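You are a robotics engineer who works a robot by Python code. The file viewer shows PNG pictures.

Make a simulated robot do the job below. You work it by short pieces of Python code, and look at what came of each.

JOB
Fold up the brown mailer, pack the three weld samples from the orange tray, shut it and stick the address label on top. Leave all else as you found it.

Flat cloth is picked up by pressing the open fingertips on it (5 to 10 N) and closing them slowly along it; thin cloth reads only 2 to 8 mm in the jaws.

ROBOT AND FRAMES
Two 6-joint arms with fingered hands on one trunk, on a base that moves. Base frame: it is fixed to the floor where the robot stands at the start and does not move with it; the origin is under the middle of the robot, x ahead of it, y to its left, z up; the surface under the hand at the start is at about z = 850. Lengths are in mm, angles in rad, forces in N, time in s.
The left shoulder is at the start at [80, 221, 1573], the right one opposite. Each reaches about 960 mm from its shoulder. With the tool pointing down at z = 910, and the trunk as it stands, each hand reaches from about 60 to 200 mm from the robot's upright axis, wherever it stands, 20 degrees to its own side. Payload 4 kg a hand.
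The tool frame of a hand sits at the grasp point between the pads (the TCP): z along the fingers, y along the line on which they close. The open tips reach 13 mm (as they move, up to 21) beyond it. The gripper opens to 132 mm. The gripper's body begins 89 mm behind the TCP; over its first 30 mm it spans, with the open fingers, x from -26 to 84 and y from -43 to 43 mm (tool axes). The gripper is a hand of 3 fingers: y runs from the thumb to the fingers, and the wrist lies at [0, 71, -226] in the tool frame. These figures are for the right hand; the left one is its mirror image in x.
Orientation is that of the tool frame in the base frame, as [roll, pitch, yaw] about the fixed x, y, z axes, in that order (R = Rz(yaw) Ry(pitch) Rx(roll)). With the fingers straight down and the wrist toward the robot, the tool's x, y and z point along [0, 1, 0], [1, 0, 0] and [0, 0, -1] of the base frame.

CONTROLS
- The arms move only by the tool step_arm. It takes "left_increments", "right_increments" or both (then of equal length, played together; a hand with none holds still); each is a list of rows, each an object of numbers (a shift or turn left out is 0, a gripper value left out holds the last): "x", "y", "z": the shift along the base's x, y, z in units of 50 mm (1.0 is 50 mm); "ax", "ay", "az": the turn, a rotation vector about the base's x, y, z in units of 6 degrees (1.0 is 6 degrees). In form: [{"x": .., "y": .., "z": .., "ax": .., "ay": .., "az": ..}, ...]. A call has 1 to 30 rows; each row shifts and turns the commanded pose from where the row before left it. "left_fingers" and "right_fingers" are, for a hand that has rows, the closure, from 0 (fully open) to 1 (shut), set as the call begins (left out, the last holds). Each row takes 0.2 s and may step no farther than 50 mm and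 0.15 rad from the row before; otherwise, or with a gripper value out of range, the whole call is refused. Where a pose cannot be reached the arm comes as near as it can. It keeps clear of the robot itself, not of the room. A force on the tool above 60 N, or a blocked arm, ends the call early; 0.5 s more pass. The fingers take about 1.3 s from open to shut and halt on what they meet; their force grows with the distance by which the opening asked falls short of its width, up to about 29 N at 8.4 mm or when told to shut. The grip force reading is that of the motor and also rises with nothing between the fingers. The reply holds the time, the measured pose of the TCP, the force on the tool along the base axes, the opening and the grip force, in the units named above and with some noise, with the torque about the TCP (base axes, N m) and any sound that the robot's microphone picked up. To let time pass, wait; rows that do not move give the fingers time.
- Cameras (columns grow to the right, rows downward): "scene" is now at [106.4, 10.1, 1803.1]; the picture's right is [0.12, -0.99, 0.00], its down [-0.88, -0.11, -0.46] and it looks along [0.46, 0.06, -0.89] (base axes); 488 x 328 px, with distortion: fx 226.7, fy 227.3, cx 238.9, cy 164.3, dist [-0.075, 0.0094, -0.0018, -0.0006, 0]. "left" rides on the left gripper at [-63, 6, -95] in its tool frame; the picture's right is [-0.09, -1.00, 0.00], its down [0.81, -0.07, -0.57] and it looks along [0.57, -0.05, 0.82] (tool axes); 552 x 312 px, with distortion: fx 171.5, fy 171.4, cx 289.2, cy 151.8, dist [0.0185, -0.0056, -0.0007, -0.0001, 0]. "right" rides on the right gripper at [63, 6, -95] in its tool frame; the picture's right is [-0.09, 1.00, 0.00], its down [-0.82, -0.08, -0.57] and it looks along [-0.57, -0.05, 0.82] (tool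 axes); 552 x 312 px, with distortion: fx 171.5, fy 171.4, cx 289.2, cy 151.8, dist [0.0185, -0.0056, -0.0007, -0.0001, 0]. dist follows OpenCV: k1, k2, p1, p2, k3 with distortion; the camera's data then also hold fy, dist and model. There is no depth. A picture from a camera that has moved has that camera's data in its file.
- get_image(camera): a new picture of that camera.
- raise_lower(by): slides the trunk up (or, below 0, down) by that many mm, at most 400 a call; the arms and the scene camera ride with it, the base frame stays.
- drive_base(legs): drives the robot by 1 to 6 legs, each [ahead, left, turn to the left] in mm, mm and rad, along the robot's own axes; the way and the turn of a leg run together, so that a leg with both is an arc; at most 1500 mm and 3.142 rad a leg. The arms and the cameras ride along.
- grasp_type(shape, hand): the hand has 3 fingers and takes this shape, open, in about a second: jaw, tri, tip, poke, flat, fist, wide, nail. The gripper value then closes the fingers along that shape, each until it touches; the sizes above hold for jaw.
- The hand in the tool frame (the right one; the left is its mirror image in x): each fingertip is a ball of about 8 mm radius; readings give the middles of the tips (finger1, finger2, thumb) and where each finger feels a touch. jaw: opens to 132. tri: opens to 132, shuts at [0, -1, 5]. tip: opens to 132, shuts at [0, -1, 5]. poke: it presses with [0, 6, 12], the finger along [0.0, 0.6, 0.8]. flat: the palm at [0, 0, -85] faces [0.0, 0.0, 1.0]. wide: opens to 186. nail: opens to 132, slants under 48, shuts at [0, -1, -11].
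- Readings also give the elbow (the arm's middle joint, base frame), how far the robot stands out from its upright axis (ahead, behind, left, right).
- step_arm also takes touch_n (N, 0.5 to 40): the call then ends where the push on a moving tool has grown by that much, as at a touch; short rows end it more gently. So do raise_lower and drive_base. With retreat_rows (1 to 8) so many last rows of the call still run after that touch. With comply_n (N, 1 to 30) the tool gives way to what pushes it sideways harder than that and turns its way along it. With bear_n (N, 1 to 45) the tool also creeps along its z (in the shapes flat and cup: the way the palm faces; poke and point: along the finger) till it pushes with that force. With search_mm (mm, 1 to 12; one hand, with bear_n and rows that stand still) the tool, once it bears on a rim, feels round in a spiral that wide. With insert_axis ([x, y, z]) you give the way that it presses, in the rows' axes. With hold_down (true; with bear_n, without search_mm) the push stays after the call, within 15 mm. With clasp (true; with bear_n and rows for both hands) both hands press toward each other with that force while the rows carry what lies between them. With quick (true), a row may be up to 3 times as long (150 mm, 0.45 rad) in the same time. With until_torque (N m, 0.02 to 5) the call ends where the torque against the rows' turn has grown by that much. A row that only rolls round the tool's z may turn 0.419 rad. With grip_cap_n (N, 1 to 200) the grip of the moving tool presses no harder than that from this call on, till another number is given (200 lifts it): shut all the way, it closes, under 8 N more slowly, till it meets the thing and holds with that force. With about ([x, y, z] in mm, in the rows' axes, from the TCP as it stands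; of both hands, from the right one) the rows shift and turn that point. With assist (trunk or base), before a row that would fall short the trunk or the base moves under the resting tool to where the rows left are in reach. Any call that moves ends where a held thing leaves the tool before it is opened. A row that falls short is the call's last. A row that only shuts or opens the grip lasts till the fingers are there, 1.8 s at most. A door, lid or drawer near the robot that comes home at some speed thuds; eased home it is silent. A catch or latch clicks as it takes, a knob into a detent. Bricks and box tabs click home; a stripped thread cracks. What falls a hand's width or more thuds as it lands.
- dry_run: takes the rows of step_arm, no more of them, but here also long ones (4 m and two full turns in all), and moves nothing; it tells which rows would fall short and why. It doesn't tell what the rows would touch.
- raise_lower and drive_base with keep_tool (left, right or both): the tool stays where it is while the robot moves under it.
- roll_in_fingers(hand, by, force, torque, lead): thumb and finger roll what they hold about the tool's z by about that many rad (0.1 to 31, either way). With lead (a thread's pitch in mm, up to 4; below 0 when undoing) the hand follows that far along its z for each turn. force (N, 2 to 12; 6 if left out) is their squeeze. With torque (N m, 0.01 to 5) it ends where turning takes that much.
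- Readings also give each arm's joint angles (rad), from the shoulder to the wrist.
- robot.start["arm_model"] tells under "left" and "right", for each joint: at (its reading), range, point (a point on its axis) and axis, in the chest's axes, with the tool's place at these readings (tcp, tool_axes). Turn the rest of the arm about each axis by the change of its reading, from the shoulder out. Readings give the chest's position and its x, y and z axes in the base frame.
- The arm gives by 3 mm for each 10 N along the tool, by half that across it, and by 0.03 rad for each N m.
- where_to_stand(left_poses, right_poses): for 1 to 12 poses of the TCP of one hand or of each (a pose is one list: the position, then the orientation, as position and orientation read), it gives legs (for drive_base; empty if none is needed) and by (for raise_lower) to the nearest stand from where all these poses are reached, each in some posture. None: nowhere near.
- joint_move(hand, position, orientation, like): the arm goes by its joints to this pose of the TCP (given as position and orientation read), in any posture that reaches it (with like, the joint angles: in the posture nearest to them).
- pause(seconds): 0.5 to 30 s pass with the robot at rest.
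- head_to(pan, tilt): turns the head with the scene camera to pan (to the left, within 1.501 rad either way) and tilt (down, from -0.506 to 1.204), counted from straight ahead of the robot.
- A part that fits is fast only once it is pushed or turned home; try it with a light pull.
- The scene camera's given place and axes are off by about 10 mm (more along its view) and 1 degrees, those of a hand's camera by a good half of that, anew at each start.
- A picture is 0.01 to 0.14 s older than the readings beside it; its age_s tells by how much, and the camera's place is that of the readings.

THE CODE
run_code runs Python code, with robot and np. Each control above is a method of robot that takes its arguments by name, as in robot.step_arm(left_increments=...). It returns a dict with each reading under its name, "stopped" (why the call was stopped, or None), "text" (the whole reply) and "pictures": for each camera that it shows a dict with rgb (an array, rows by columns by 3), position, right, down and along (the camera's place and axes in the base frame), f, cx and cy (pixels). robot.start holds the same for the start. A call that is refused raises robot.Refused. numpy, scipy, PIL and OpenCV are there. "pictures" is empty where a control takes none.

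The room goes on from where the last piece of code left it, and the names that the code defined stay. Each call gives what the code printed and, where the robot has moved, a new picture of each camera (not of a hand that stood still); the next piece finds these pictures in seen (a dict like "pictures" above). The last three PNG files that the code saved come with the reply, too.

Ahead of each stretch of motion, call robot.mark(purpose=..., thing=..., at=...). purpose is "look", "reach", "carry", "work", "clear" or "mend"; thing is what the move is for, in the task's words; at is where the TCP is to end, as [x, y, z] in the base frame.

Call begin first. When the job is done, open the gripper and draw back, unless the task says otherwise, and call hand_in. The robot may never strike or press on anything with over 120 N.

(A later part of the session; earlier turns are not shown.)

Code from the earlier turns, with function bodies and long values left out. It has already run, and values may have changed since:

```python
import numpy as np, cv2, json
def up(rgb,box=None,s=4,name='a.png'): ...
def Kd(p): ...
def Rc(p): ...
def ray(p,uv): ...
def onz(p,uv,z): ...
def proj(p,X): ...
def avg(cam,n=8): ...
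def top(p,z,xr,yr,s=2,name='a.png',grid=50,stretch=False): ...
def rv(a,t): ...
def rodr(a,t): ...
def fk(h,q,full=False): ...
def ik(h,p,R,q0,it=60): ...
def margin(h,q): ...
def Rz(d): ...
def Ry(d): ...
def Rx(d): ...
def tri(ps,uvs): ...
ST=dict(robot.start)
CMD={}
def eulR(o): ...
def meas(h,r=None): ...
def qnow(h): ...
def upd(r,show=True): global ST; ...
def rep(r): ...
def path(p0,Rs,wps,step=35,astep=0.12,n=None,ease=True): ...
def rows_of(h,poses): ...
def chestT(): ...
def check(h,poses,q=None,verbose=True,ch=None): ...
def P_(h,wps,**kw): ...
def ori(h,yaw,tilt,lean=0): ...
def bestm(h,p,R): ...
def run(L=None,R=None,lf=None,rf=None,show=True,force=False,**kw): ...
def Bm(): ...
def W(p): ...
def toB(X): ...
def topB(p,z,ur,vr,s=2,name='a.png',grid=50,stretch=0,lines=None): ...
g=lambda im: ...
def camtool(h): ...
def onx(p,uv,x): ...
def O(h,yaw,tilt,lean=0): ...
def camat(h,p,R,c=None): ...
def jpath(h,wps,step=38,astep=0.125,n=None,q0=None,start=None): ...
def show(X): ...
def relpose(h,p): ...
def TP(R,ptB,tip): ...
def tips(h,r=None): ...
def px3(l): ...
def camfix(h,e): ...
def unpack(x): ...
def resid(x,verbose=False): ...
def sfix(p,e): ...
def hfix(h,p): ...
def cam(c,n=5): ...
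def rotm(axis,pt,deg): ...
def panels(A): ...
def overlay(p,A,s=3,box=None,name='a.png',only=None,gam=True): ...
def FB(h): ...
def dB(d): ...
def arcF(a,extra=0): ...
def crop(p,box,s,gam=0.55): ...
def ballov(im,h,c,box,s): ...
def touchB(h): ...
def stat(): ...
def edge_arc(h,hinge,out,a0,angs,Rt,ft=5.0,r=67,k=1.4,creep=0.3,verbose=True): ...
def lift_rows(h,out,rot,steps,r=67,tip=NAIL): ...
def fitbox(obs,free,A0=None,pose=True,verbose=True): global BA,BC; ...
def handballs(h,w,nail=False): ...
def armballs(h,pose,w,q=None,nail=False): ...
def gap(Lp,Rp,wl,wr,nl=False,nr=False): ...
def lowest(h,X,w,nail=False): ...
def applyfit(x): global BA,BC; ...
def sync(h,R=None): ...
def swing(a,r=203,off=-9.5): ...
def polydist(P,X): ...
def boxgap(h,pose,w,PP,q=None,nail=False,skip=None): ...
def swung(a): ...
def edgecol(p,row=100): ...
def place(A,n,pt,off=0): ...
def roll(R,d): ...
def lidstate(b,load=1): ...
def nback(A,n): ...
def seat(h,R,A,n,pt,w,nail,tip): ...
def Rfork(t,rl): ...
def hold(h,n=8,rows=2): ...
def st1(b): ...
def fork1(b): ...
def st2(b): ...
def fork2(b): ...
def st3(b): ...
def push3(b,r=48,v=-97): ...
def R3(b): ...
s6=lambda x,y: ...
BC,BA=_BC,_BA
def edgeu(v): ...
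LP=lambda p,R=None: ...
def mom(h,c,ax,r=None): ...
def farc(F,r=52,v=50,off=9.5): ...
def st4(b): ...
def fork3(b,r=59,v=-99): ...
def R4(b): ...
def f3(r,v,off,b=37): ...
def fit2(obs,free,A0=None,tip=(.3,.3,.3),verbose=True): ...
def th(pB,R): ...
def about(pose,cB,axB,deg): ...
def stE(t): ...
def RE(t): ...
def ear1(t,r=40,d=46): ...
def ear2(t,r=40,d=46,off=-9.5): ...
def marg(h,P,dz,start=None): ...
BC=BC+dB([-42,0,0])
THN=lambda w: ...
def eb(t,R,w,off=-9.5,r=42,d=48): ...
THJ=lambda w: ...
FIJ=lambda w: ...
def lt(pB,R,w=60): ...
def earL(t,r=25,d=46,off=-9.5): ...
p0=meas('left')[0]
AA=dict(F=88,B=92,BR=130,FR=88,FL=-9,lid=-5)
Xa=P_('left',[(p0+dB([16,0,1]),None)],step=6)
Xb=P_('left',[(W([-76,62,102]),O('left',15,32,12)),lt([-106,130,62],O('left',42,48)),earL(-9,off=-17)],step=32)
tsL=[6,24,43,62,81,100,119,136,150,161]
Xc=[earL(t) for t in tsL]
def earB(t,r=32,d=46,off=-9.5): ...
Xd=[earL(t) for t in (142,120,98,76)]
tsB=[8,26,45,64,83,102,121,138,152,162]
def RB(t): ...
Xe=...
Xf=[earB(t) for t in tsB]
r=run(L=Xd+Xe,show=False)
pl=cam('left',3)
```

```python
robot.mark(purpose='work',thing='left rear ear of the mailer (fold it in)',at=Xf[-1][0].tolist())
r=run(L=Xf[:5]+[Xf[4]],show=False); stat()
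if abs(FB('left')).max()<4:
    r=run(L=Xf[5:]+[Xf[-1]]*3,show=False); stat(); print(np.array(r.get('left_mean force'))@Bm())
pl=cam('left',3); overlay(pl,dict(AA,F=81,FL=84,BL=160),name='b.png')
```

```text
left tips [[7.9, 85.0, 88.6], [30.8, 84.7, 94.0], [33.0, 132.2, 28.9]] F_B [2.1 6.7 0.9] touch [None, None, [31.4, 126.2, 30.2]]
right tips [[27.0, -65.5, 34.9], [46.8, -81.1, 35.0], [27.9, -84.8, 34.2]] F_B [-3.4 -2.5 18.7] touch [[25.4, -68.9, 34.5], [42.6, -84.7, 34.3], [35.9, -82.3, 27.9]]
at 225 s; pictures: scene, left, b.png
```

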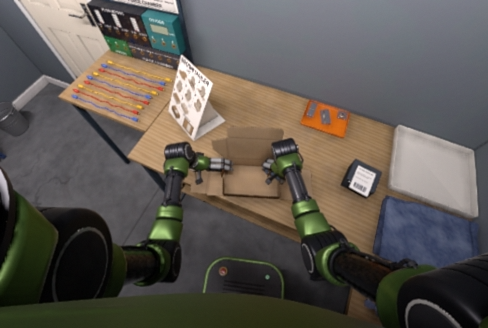

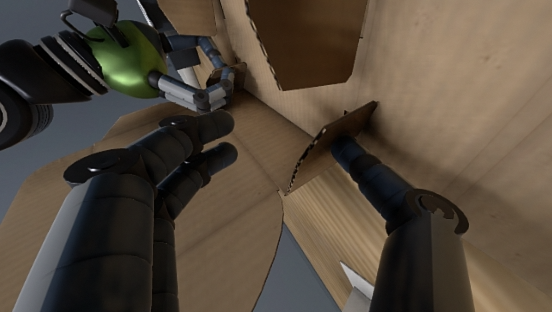

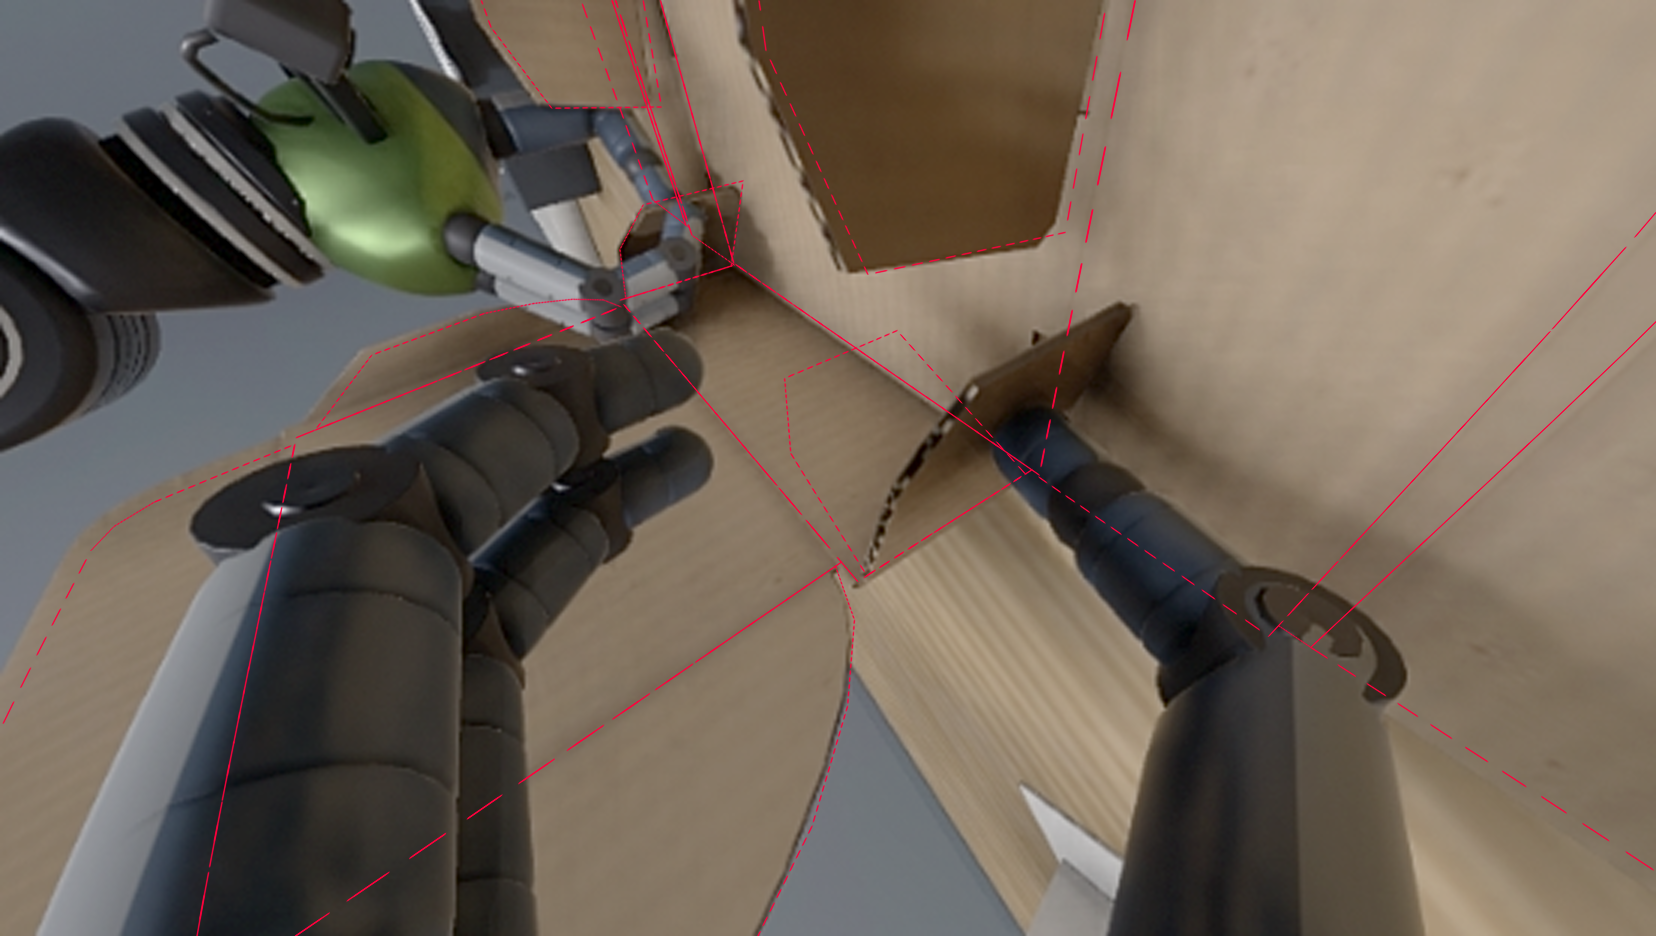

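```python
sync('right'); p,Rr=CMD['right']; print(toB(p))
T=about((p+dB([-1.5,0,6]),Rr),[74,0,1],[0,1,0],3)
X=P_('right',[T],step=4)
r=run(R=X+[X[-1]]*3,show=False); sync('right'); stat(); print(toB(meas('right')[0]),np.array(r.get('right_mean force'))@Bm(),np.array(r.get('left_mean force'))@Bm())
pl=cam('left',3); pr=cam('right',3); A=dict(AA,F=81,FL=84,BL=82,B=88); overlay(pl,A,name='b.png'); overlay(pr,A,name='c.png')
```

```text
[ 36.3 -75.6  20.1]
left tips [[7.4, 81.7, 88.4], [30.3, 81.2, 93.7], [32.1, 126.7, 31.3]] F_B [ 0.2  1.4 -0.8] touch [None, None, [31.5, 118.6, 31.5]]
right tips [[29.1, -65.4, 35.4], [46.0, -80.3, 34.9], [27.6, -84.7, 35.8]] F_B [-2.2 -3.   6.5] touch [[25.8, -69.1, 34.8], [42.3, -84.3, 35.8], [35.3, -80.7, 29.0]]
[ 35.7 -75.2  21.5] [-2.1 -2.   6.2] [ 0.   1.6 -0.8]
at 226 s; pictures: scene, left, b.png, c.png
```

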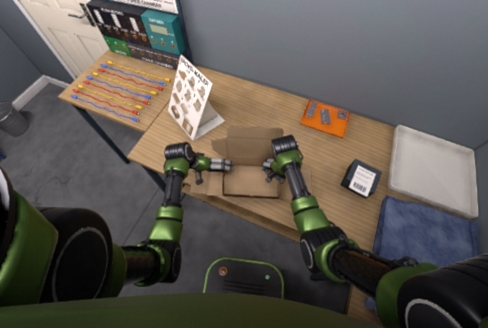

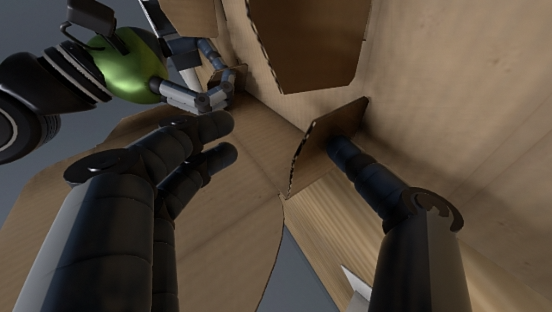

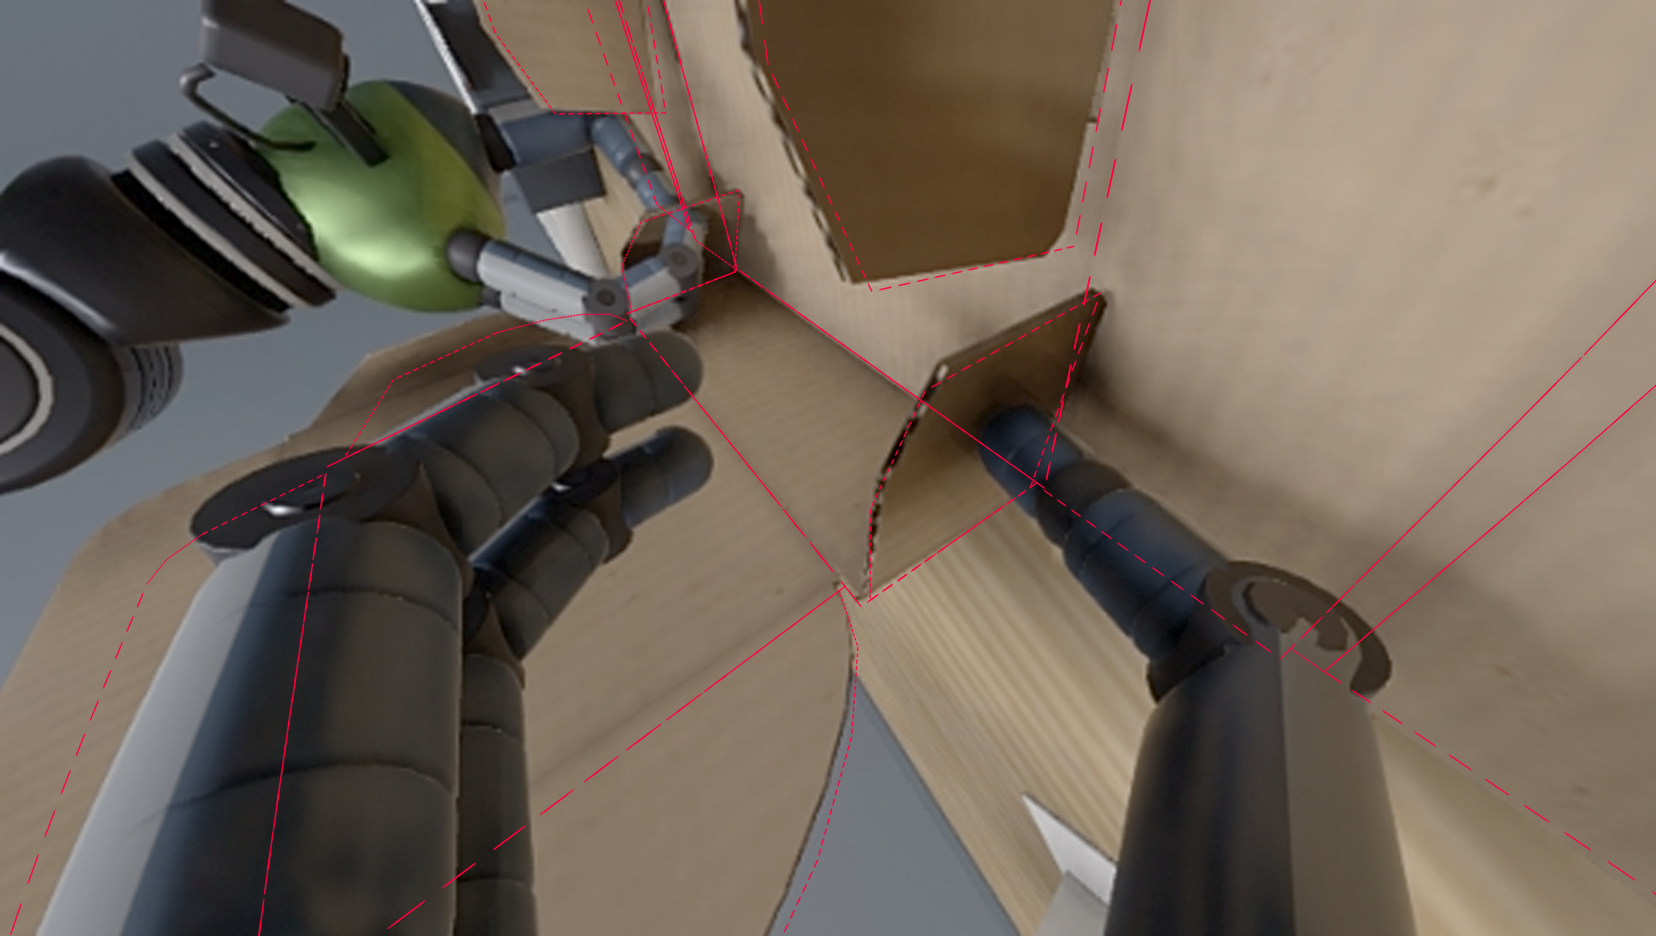

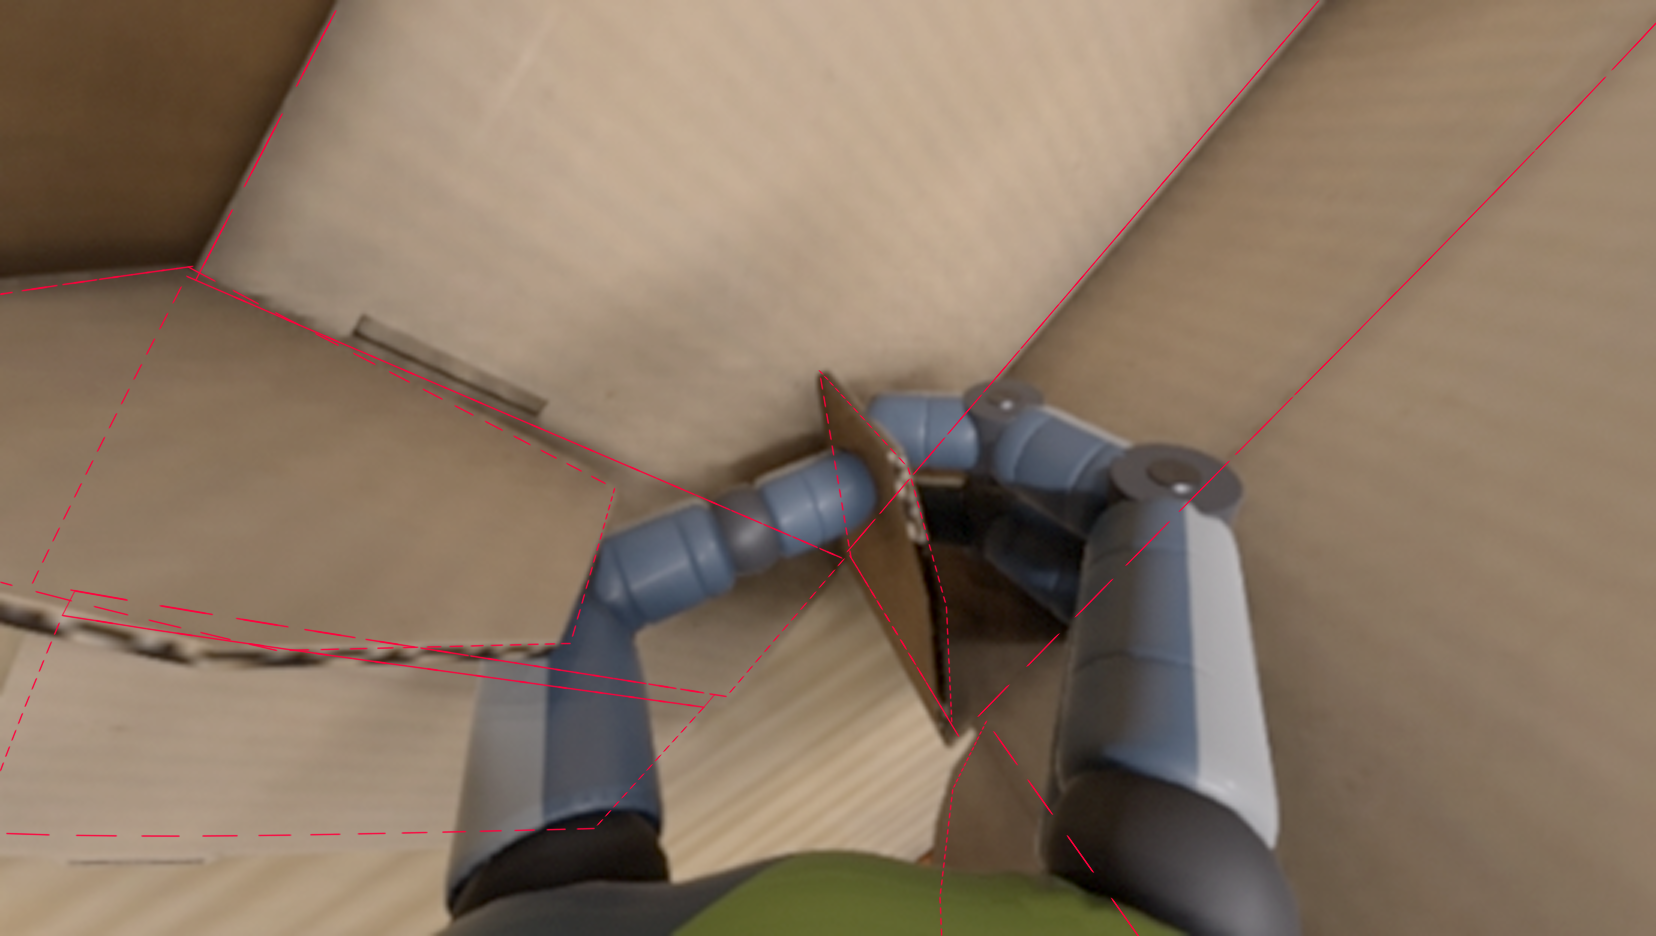

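```python
r=run(L=Xf[5:]+[Xf[-1]]*3,show=False); stat(); print(np.array(r.get('left_mean force'))@Bm())
pl=cam('left',3); overlay(pl,dict(AA,F=81,FL=84,BL=160,B=91),name='b.png')
```

```text
left tips [[40.3, 22.6, 91.7], [63.5, 25.3, 94.6], [52.7, 71.1, 32.9]] F_B [-0.5  0.7  0.3] touch [None, None, [59.8, 67.0, 32.6]]
right tips [[28.5, -65.2, 34.2], [45.4, -80.0, 33.6], [27.7, -84.0, 34.0]] F_B [ 0.3 -2.3  5.4] touch [[24.8, -68.6, 33.9], [41.5, -83.3, 32.4], [35.0, -80.6, 27.6]]
[-0.4  0.2 -0.1]
at 229 s; pictures: scene, left, b.png
```

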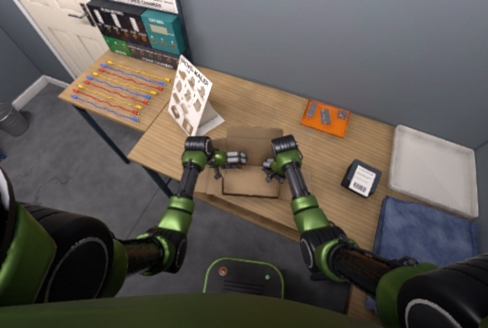

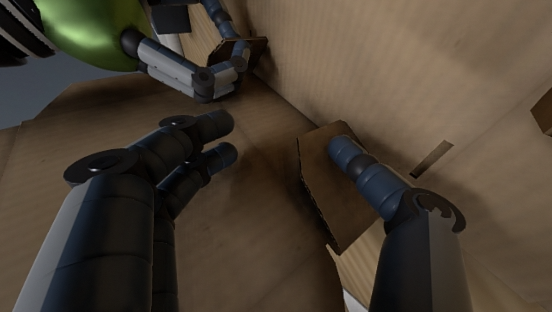

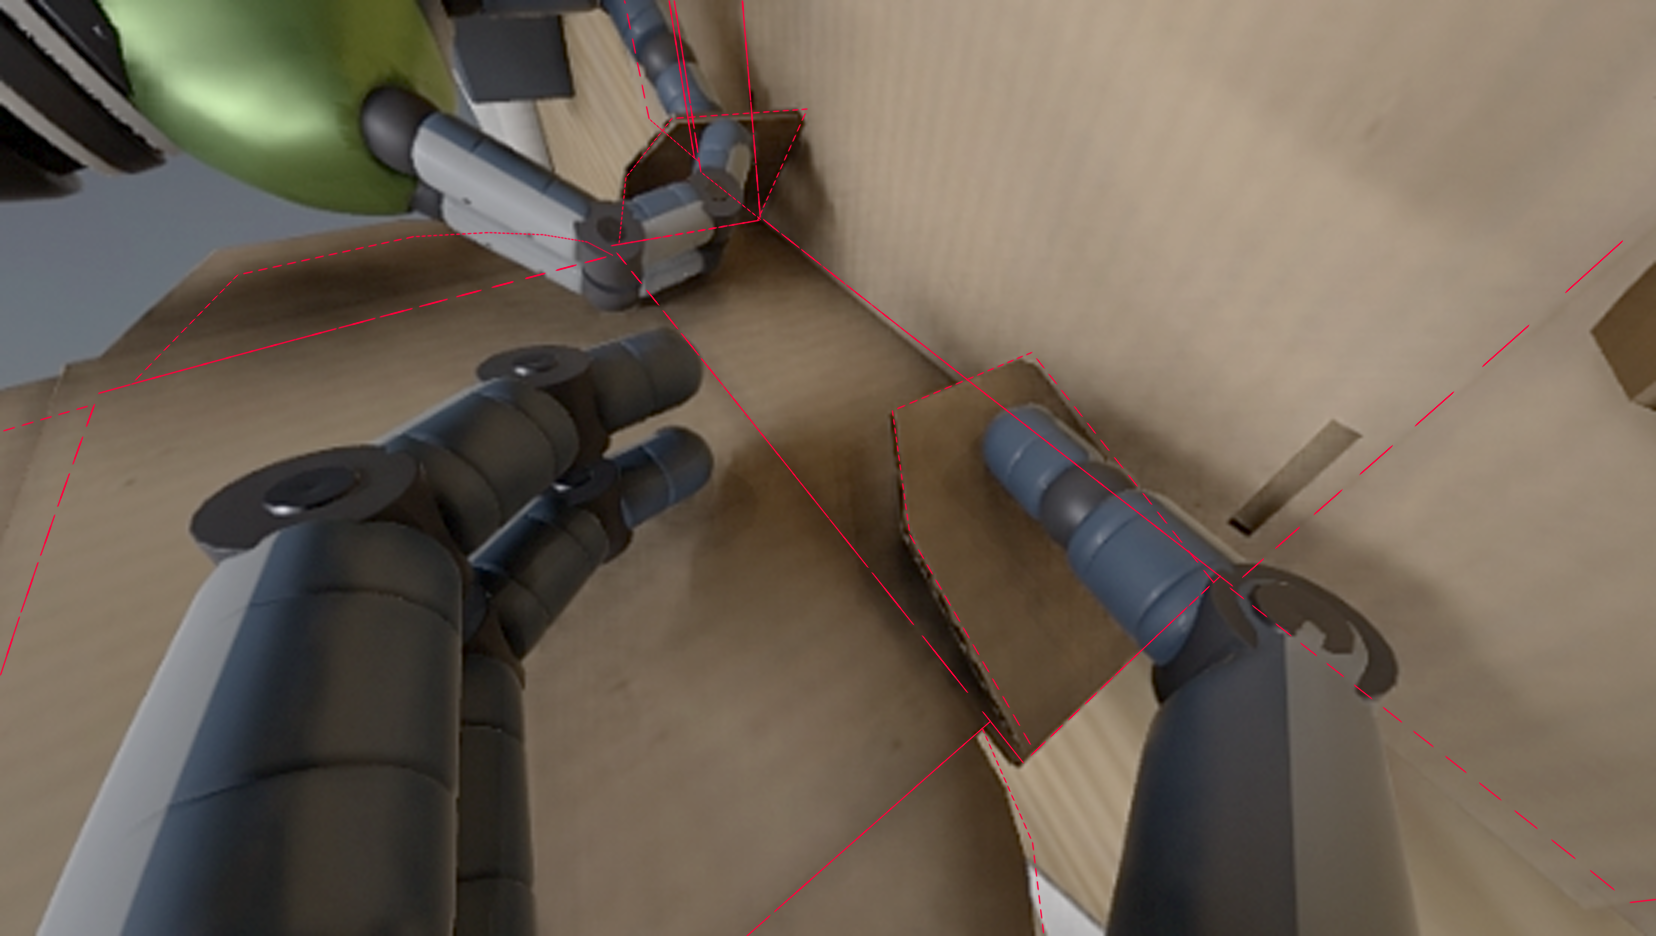

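```python
XR=P_('right',[about((CMD['right'][0]+dB([0,0,2.5]),CMD['right'][1]),[74,0,1],[0,1,0],2.5)],n=2)
Xg=[earB(t) for t in (142,120,98,76)]
RS=O('left',88,52)
Xh=path(*Xg[-1],[lt([5,190,34],roll(O('left',84,55),8)),lt([-35,245,40],RS,25),lt([-56,282,16],RS,25)],step=30)
check('left',Xg+Xh); print(lowest('left',Xh,60),lowest('left',Xh,25),edgeu(240),edgeu(280))
robot.mark(purpose='reach',thing='left side flap of the mailer',at=lt([-58,240,-13],RS,25)[0].tolist())
r=run(L=Xg+Xh[:2],R=XR,show=False); stat()
r=run(L=Xh[2:],lf=1-25/132,show=False); stat()
pl=cam('left',3); pr=cam('right',3); A=dict(AA,F=81,FL=84,BL=84,B=88,lid=-3); overlay(pl,A,name='b.png'); overlay(pr,A,name='c.png')
```

```text
left n 11 min margin 0.38 bad [] q [0.55, 0.04, 1.45, 0.19, -1.58, -2.02]
[24, 25, 23, 20, 18, 6, -6] [38, 39, 37, 34, 32, 20, 7] -38.718345021610844 -23.57555196374841
left tips [[-7.2, 137.2, 92.9], [16.1, 136.9, 96.0], [11.6, 182.2, 33.2]] F_B [ 0.8 -0.   0. ] touch None
right tips [[29.5, -65.5, 35.8], [46.7, -79.4, 35.3], [29.1, -83.5, 36.5]] F_B [-0.3  0.2  0.9] touch [[26.4, -68.0, 36.8], [43.9, -83.0, 35.5], [32.9, -77.9, 29.6]]
left tips [[-65.0, 258.4, 47.2], [-41.5, 259.3, 46.9], [-53.9, 283.3, 16.4]] F_B [ 0.1  0.5 -1. ] touch None
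right tips [[29.4, -65.4, 35.8], [46.7, -79.3, 35.3], [29.0, -83.4, 36.5]] F_B [-0.2 -0.1  0.7] touch [[26.3, -67.8, 36.8], [45.3, -83.0, 35.6], [32.0, -77.1, 30.2]]
at 232 s; pictures: scene, left, b.png, c.png
```

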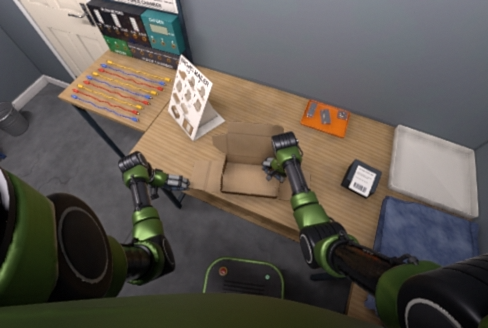

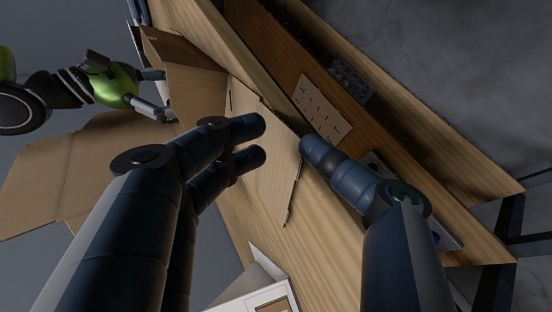

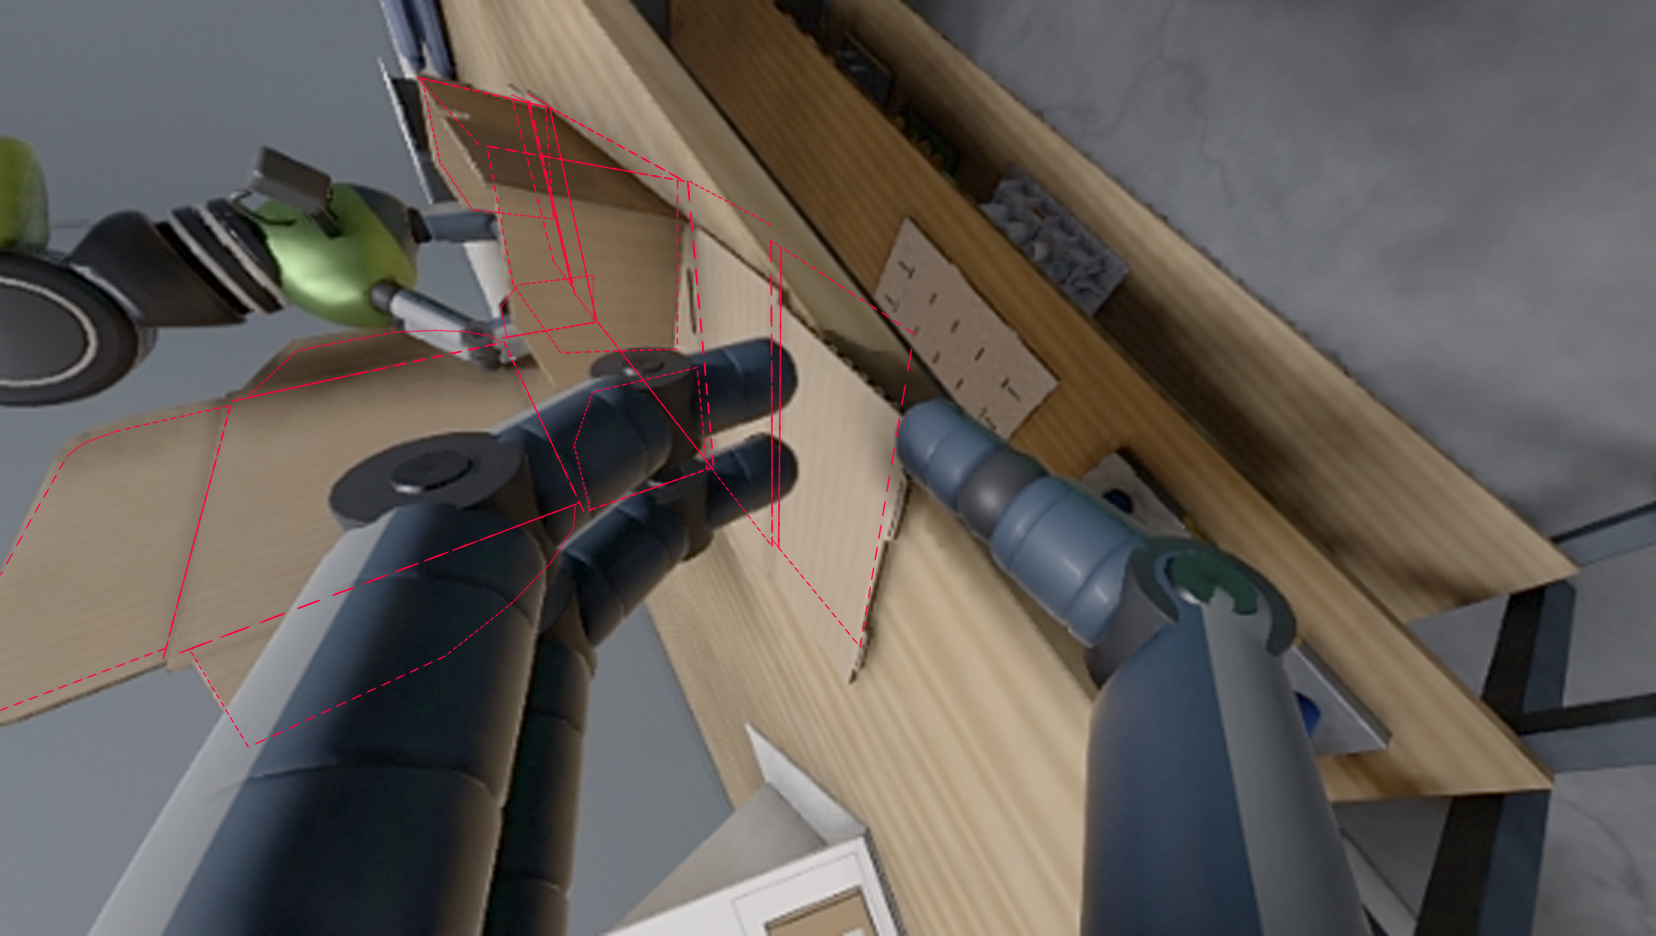

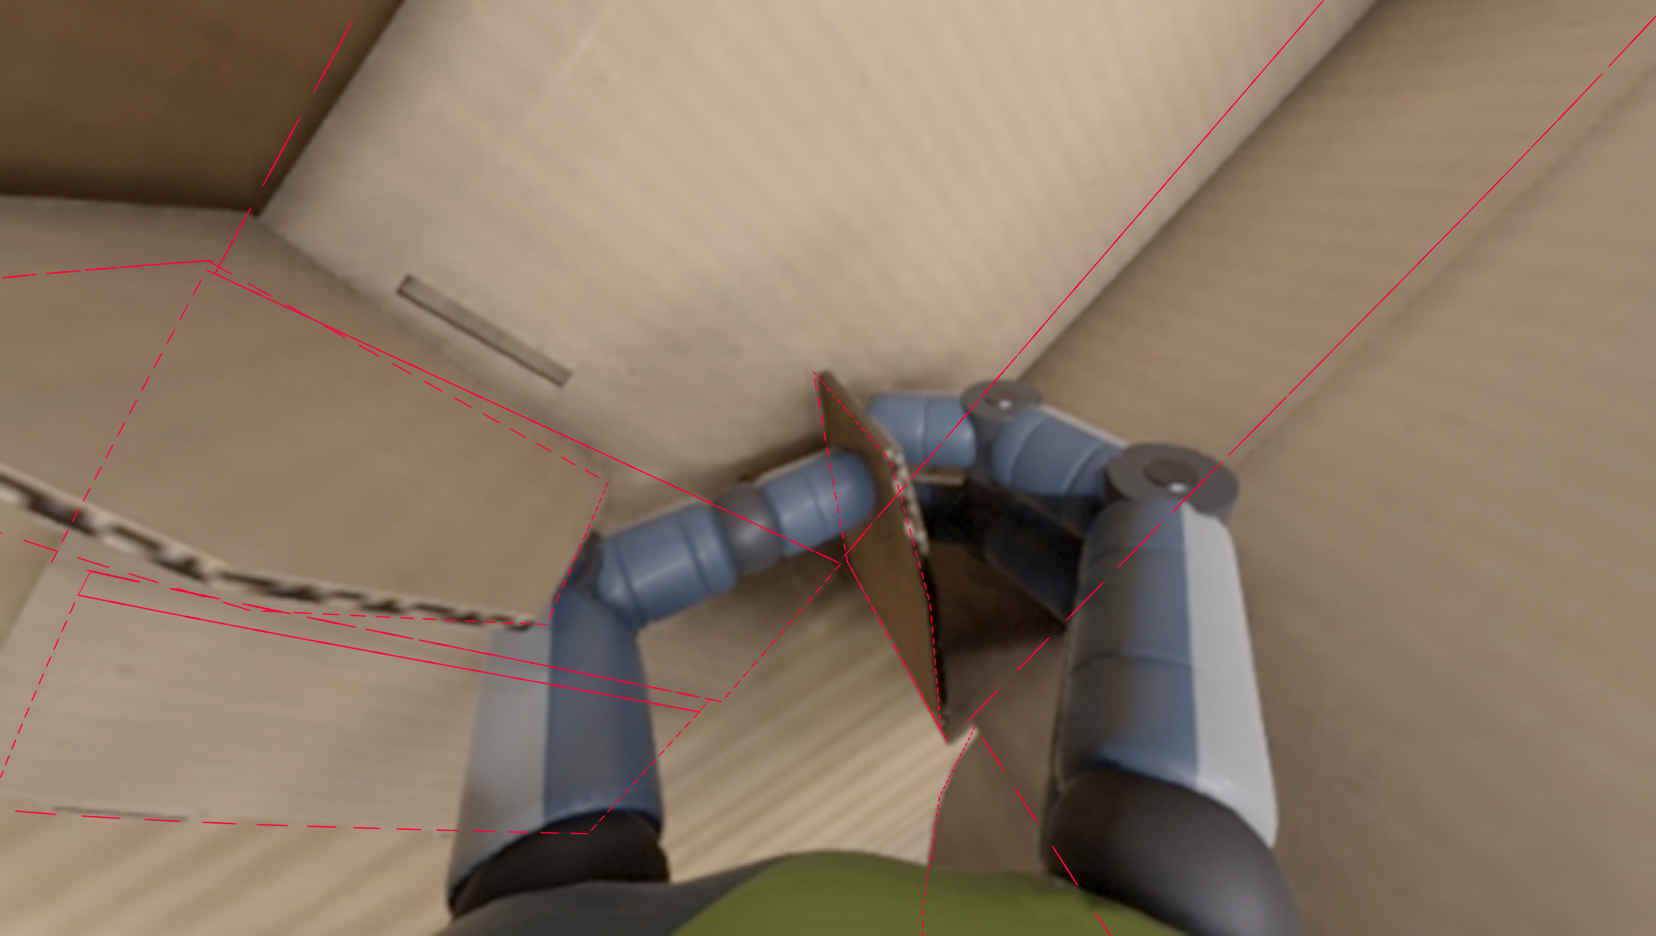

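```python
obs=[(pr,'base',(-24,-109.3),(566,379)),(pr,'base',(-54,-109.3),(404,285)),(pr,'lid',(142,-104.5),(975,728)),(pr,'base',((73,-100),(73,100)),(1378,3)),(pr,'base',((73,-100),(73,100)),(1040,355)),(pr,'base',((-73,-100),(-73,100)),(403,3)),(pr,'base',((-73,-100),(-73,100)),(262,212)),
(pl,'base',(-75,114),(693,222)),(pl,'SL2',(71,256),(852,682)),(pl,'base',(-54,109.3),(689,268)),(pl,'base',(-24,109.3),(694,331)),(pl,'lid',(288,104.5),(172,668)),(pl,'lid',(288,-104.5),(228,398)),(pl,'F',(-141,112.5,0),(484,182)),(pl,'F',(-141,-112.5,0),(420,78)),(pl,'SL2',((-71,195),(-71,256)),(885,398))]
x=fit2(obs,['F','B','lid','SL'],dict(F=80,B=89,lid=-3),tip=(1,1,1)); applyfit(x); print(BC,BA,[(v,round(edgeu(v))) for v in (0,115,185,230,256)]); stat()
ps=cam('scene'); A=dict(AA,F=x[6],B=x[7],lid=x[8],FL=84,BL=86,BR=126); overlay(ps,A,s=6,box=(170,80,360,240),name='a.png'); overlay(pl,A,name='b.png')
```

```text
shift [ 7.2  4.5 -3.4] pitch,roll,lift [0.3 0.8 0.8] {'F': 77.8, 'B': 84.5, 'lid': 2.2, 'SL': -1.3} res [-1.1  0.3 -0.2  0.5  0.3 -1.6  0.1  0.4 -0.4 -0.4 -1.2  0.2 -1.3  0.7
 -0.1  0.6 -0.2  0.6 -0.3  0.9  0.5 -0.7  1.2  0.9 -0.3 -2.2  2. ]
[464.6 184.  849.9] 27.923594358885463 [(0, -132), (115, -96), (185, -75), (230, -60), (256, -52)]
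left tips [[-87.0, 249.2, 47.2], [-63.7, 251.5, 46.9], [-77.4, 274.7, 16.4]] F_B [ 0.1  0.5 -1. ] touch None
right tips [[26.3, -68.5, 35.8], [44.4, -81.3, 35.3], [27.0, -86.5, 36.5]] F_B [-0.2 -0.1  0.7] touch [[23.3, -71.1, 36.8], [43.2, -85.1, 35.6], [29.6, -80.0, 30.2]]
at 232 s; pictures: a.png, b.png
```

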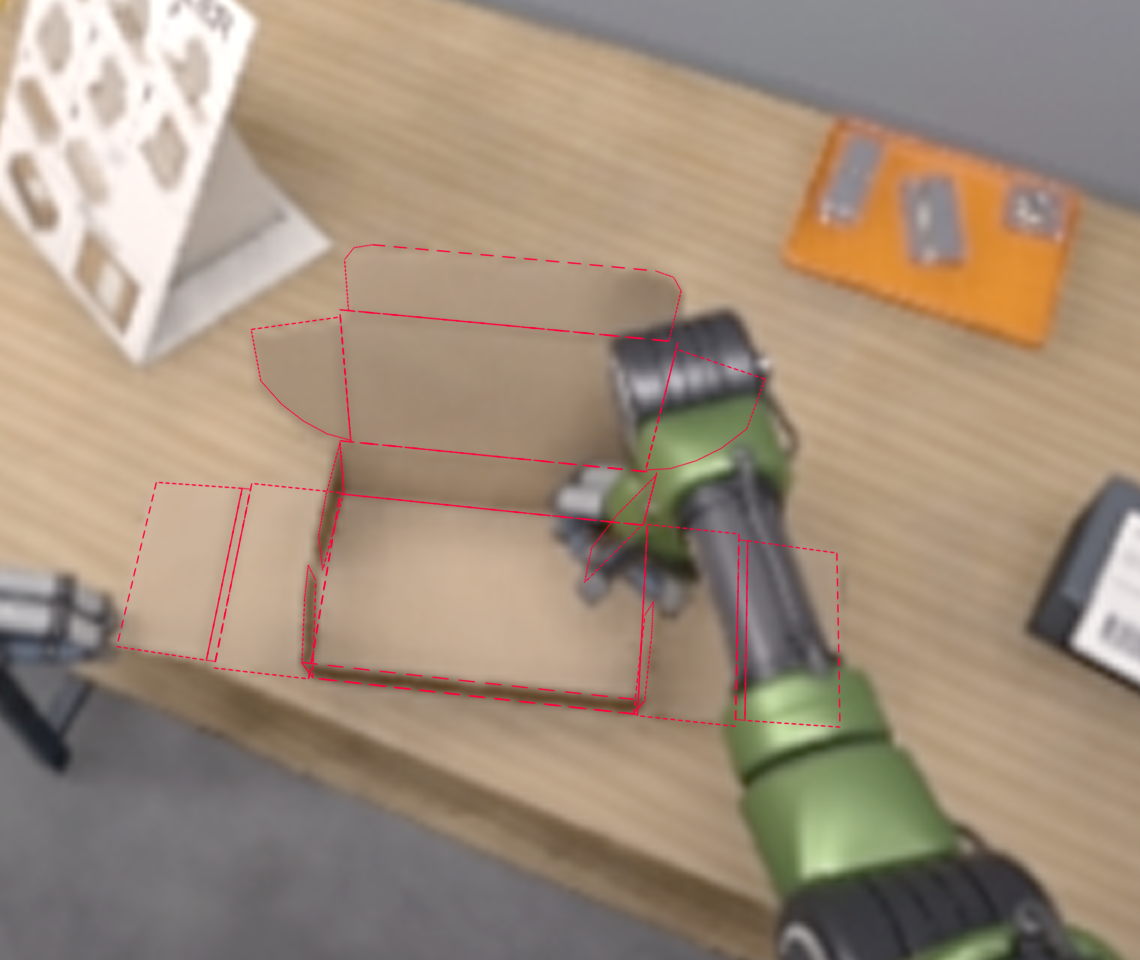

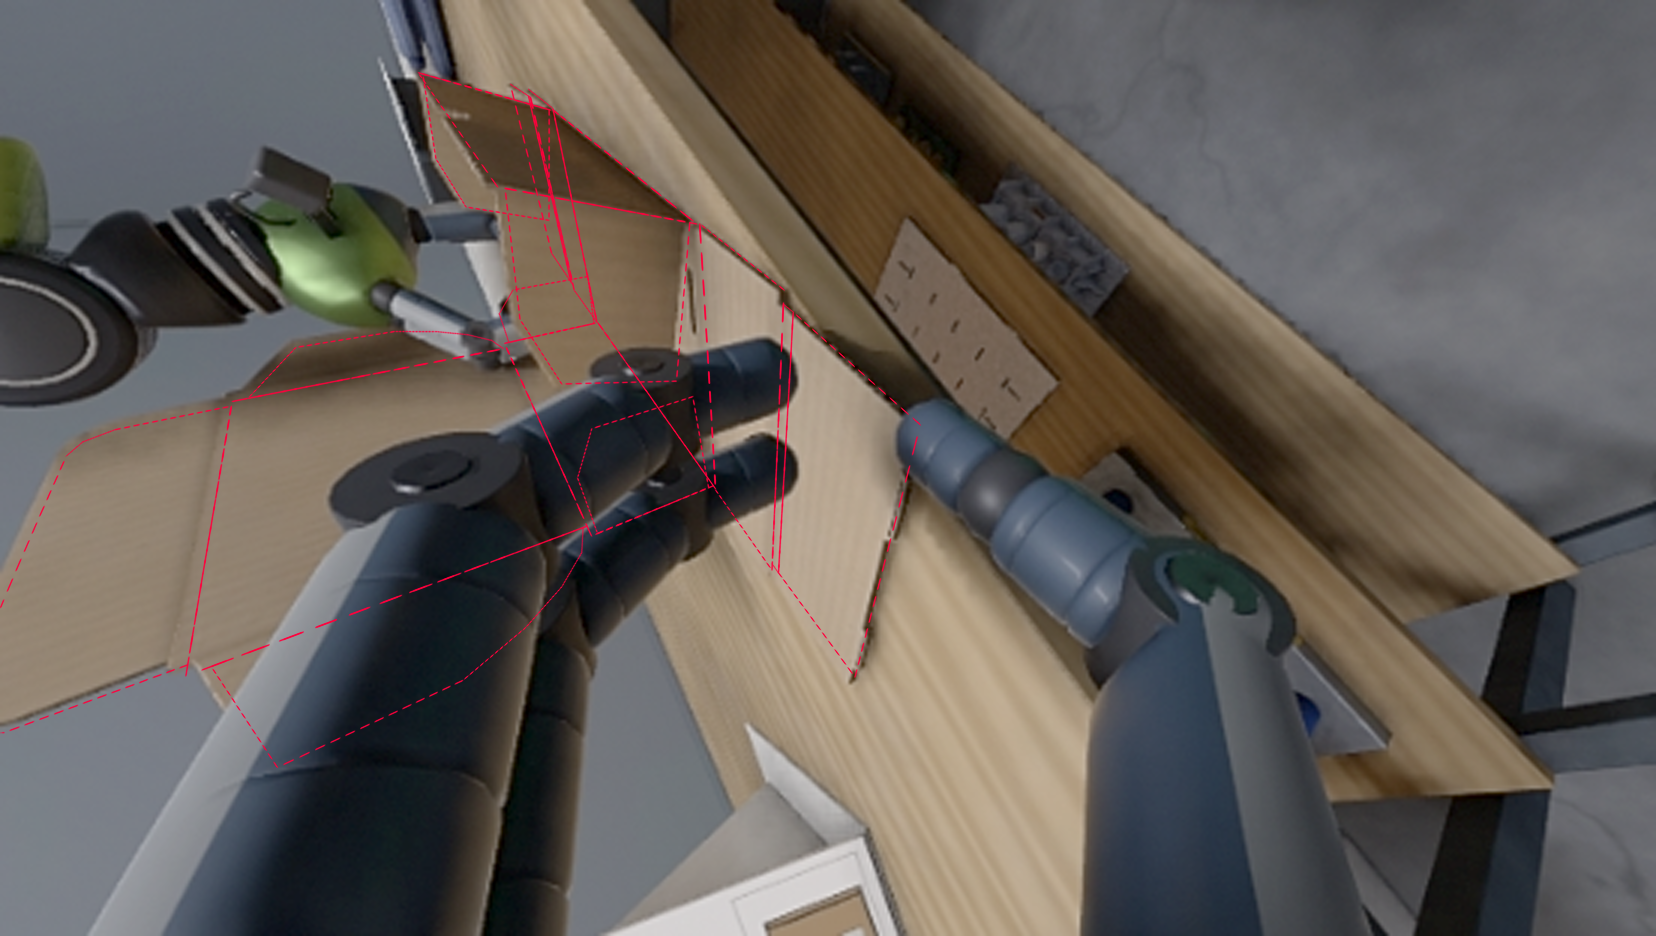

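```python
sync('right')
r=hold('right',9,rows=2); stat()
p,Rr=CMD['right']; Rk=rodr(np.array([0,0,1.]),np.radians(1.5))@Rr
X=P_('right',[(p+dB([-14,0,0]),Rk)],n=3)
robot.mark(purpose='mend',thing='mailer (draw it back over the table edge)',at=X[-1][0].tolist())
r=run(R=X+[X[-1]]*2,bear_n=9,insert_axis=[0,0,-1],hold_down=True,show=False); CMD['right']=(meas('right')[0],Rk); stat()
pl=cam('left',3); pr=cam('right',3); overlay(pl,A,name='b.png'); overlay(pr,A,name='c.png')
```

```text
left tips [[-89.7, 247.1, 46.1], [-65.6, 250.7, 46.5], [-80.1, 275.3, 13.3]] F_B [ 0.6  0.5 -0.3] touch None
right tips [[26.5, -67.2, 35.6], [44.5, -81.1, 33.7], [27.0, -86.9, 35.6]] F_B [-1.4  1.1  7.3] touch [[23.3, -71.1, 34.9], [42.0, -85.6, 34.3], [31.6, -80.9, 28.6]]
left tips [[-88.5, 245.7, 46.6], [-64.4, 249.3, 47.0], [-78.9, 273.9, 13.8]] F_B [-0.2  0.2 -0.1] touch None
right tips [[14.5, -68.4, 34.3], [32.8, -82.0, 32.4], [15.3, -88.1, 34.3]] F_B [ 1.9 -1.6  9.8] touch [[12.0, -72.9, 34.3], [30.9, -85.9, 32.7], [18.0, -79.8, 28.3]]
at 234 s; pictures: scene, right, b.png, c.png
```

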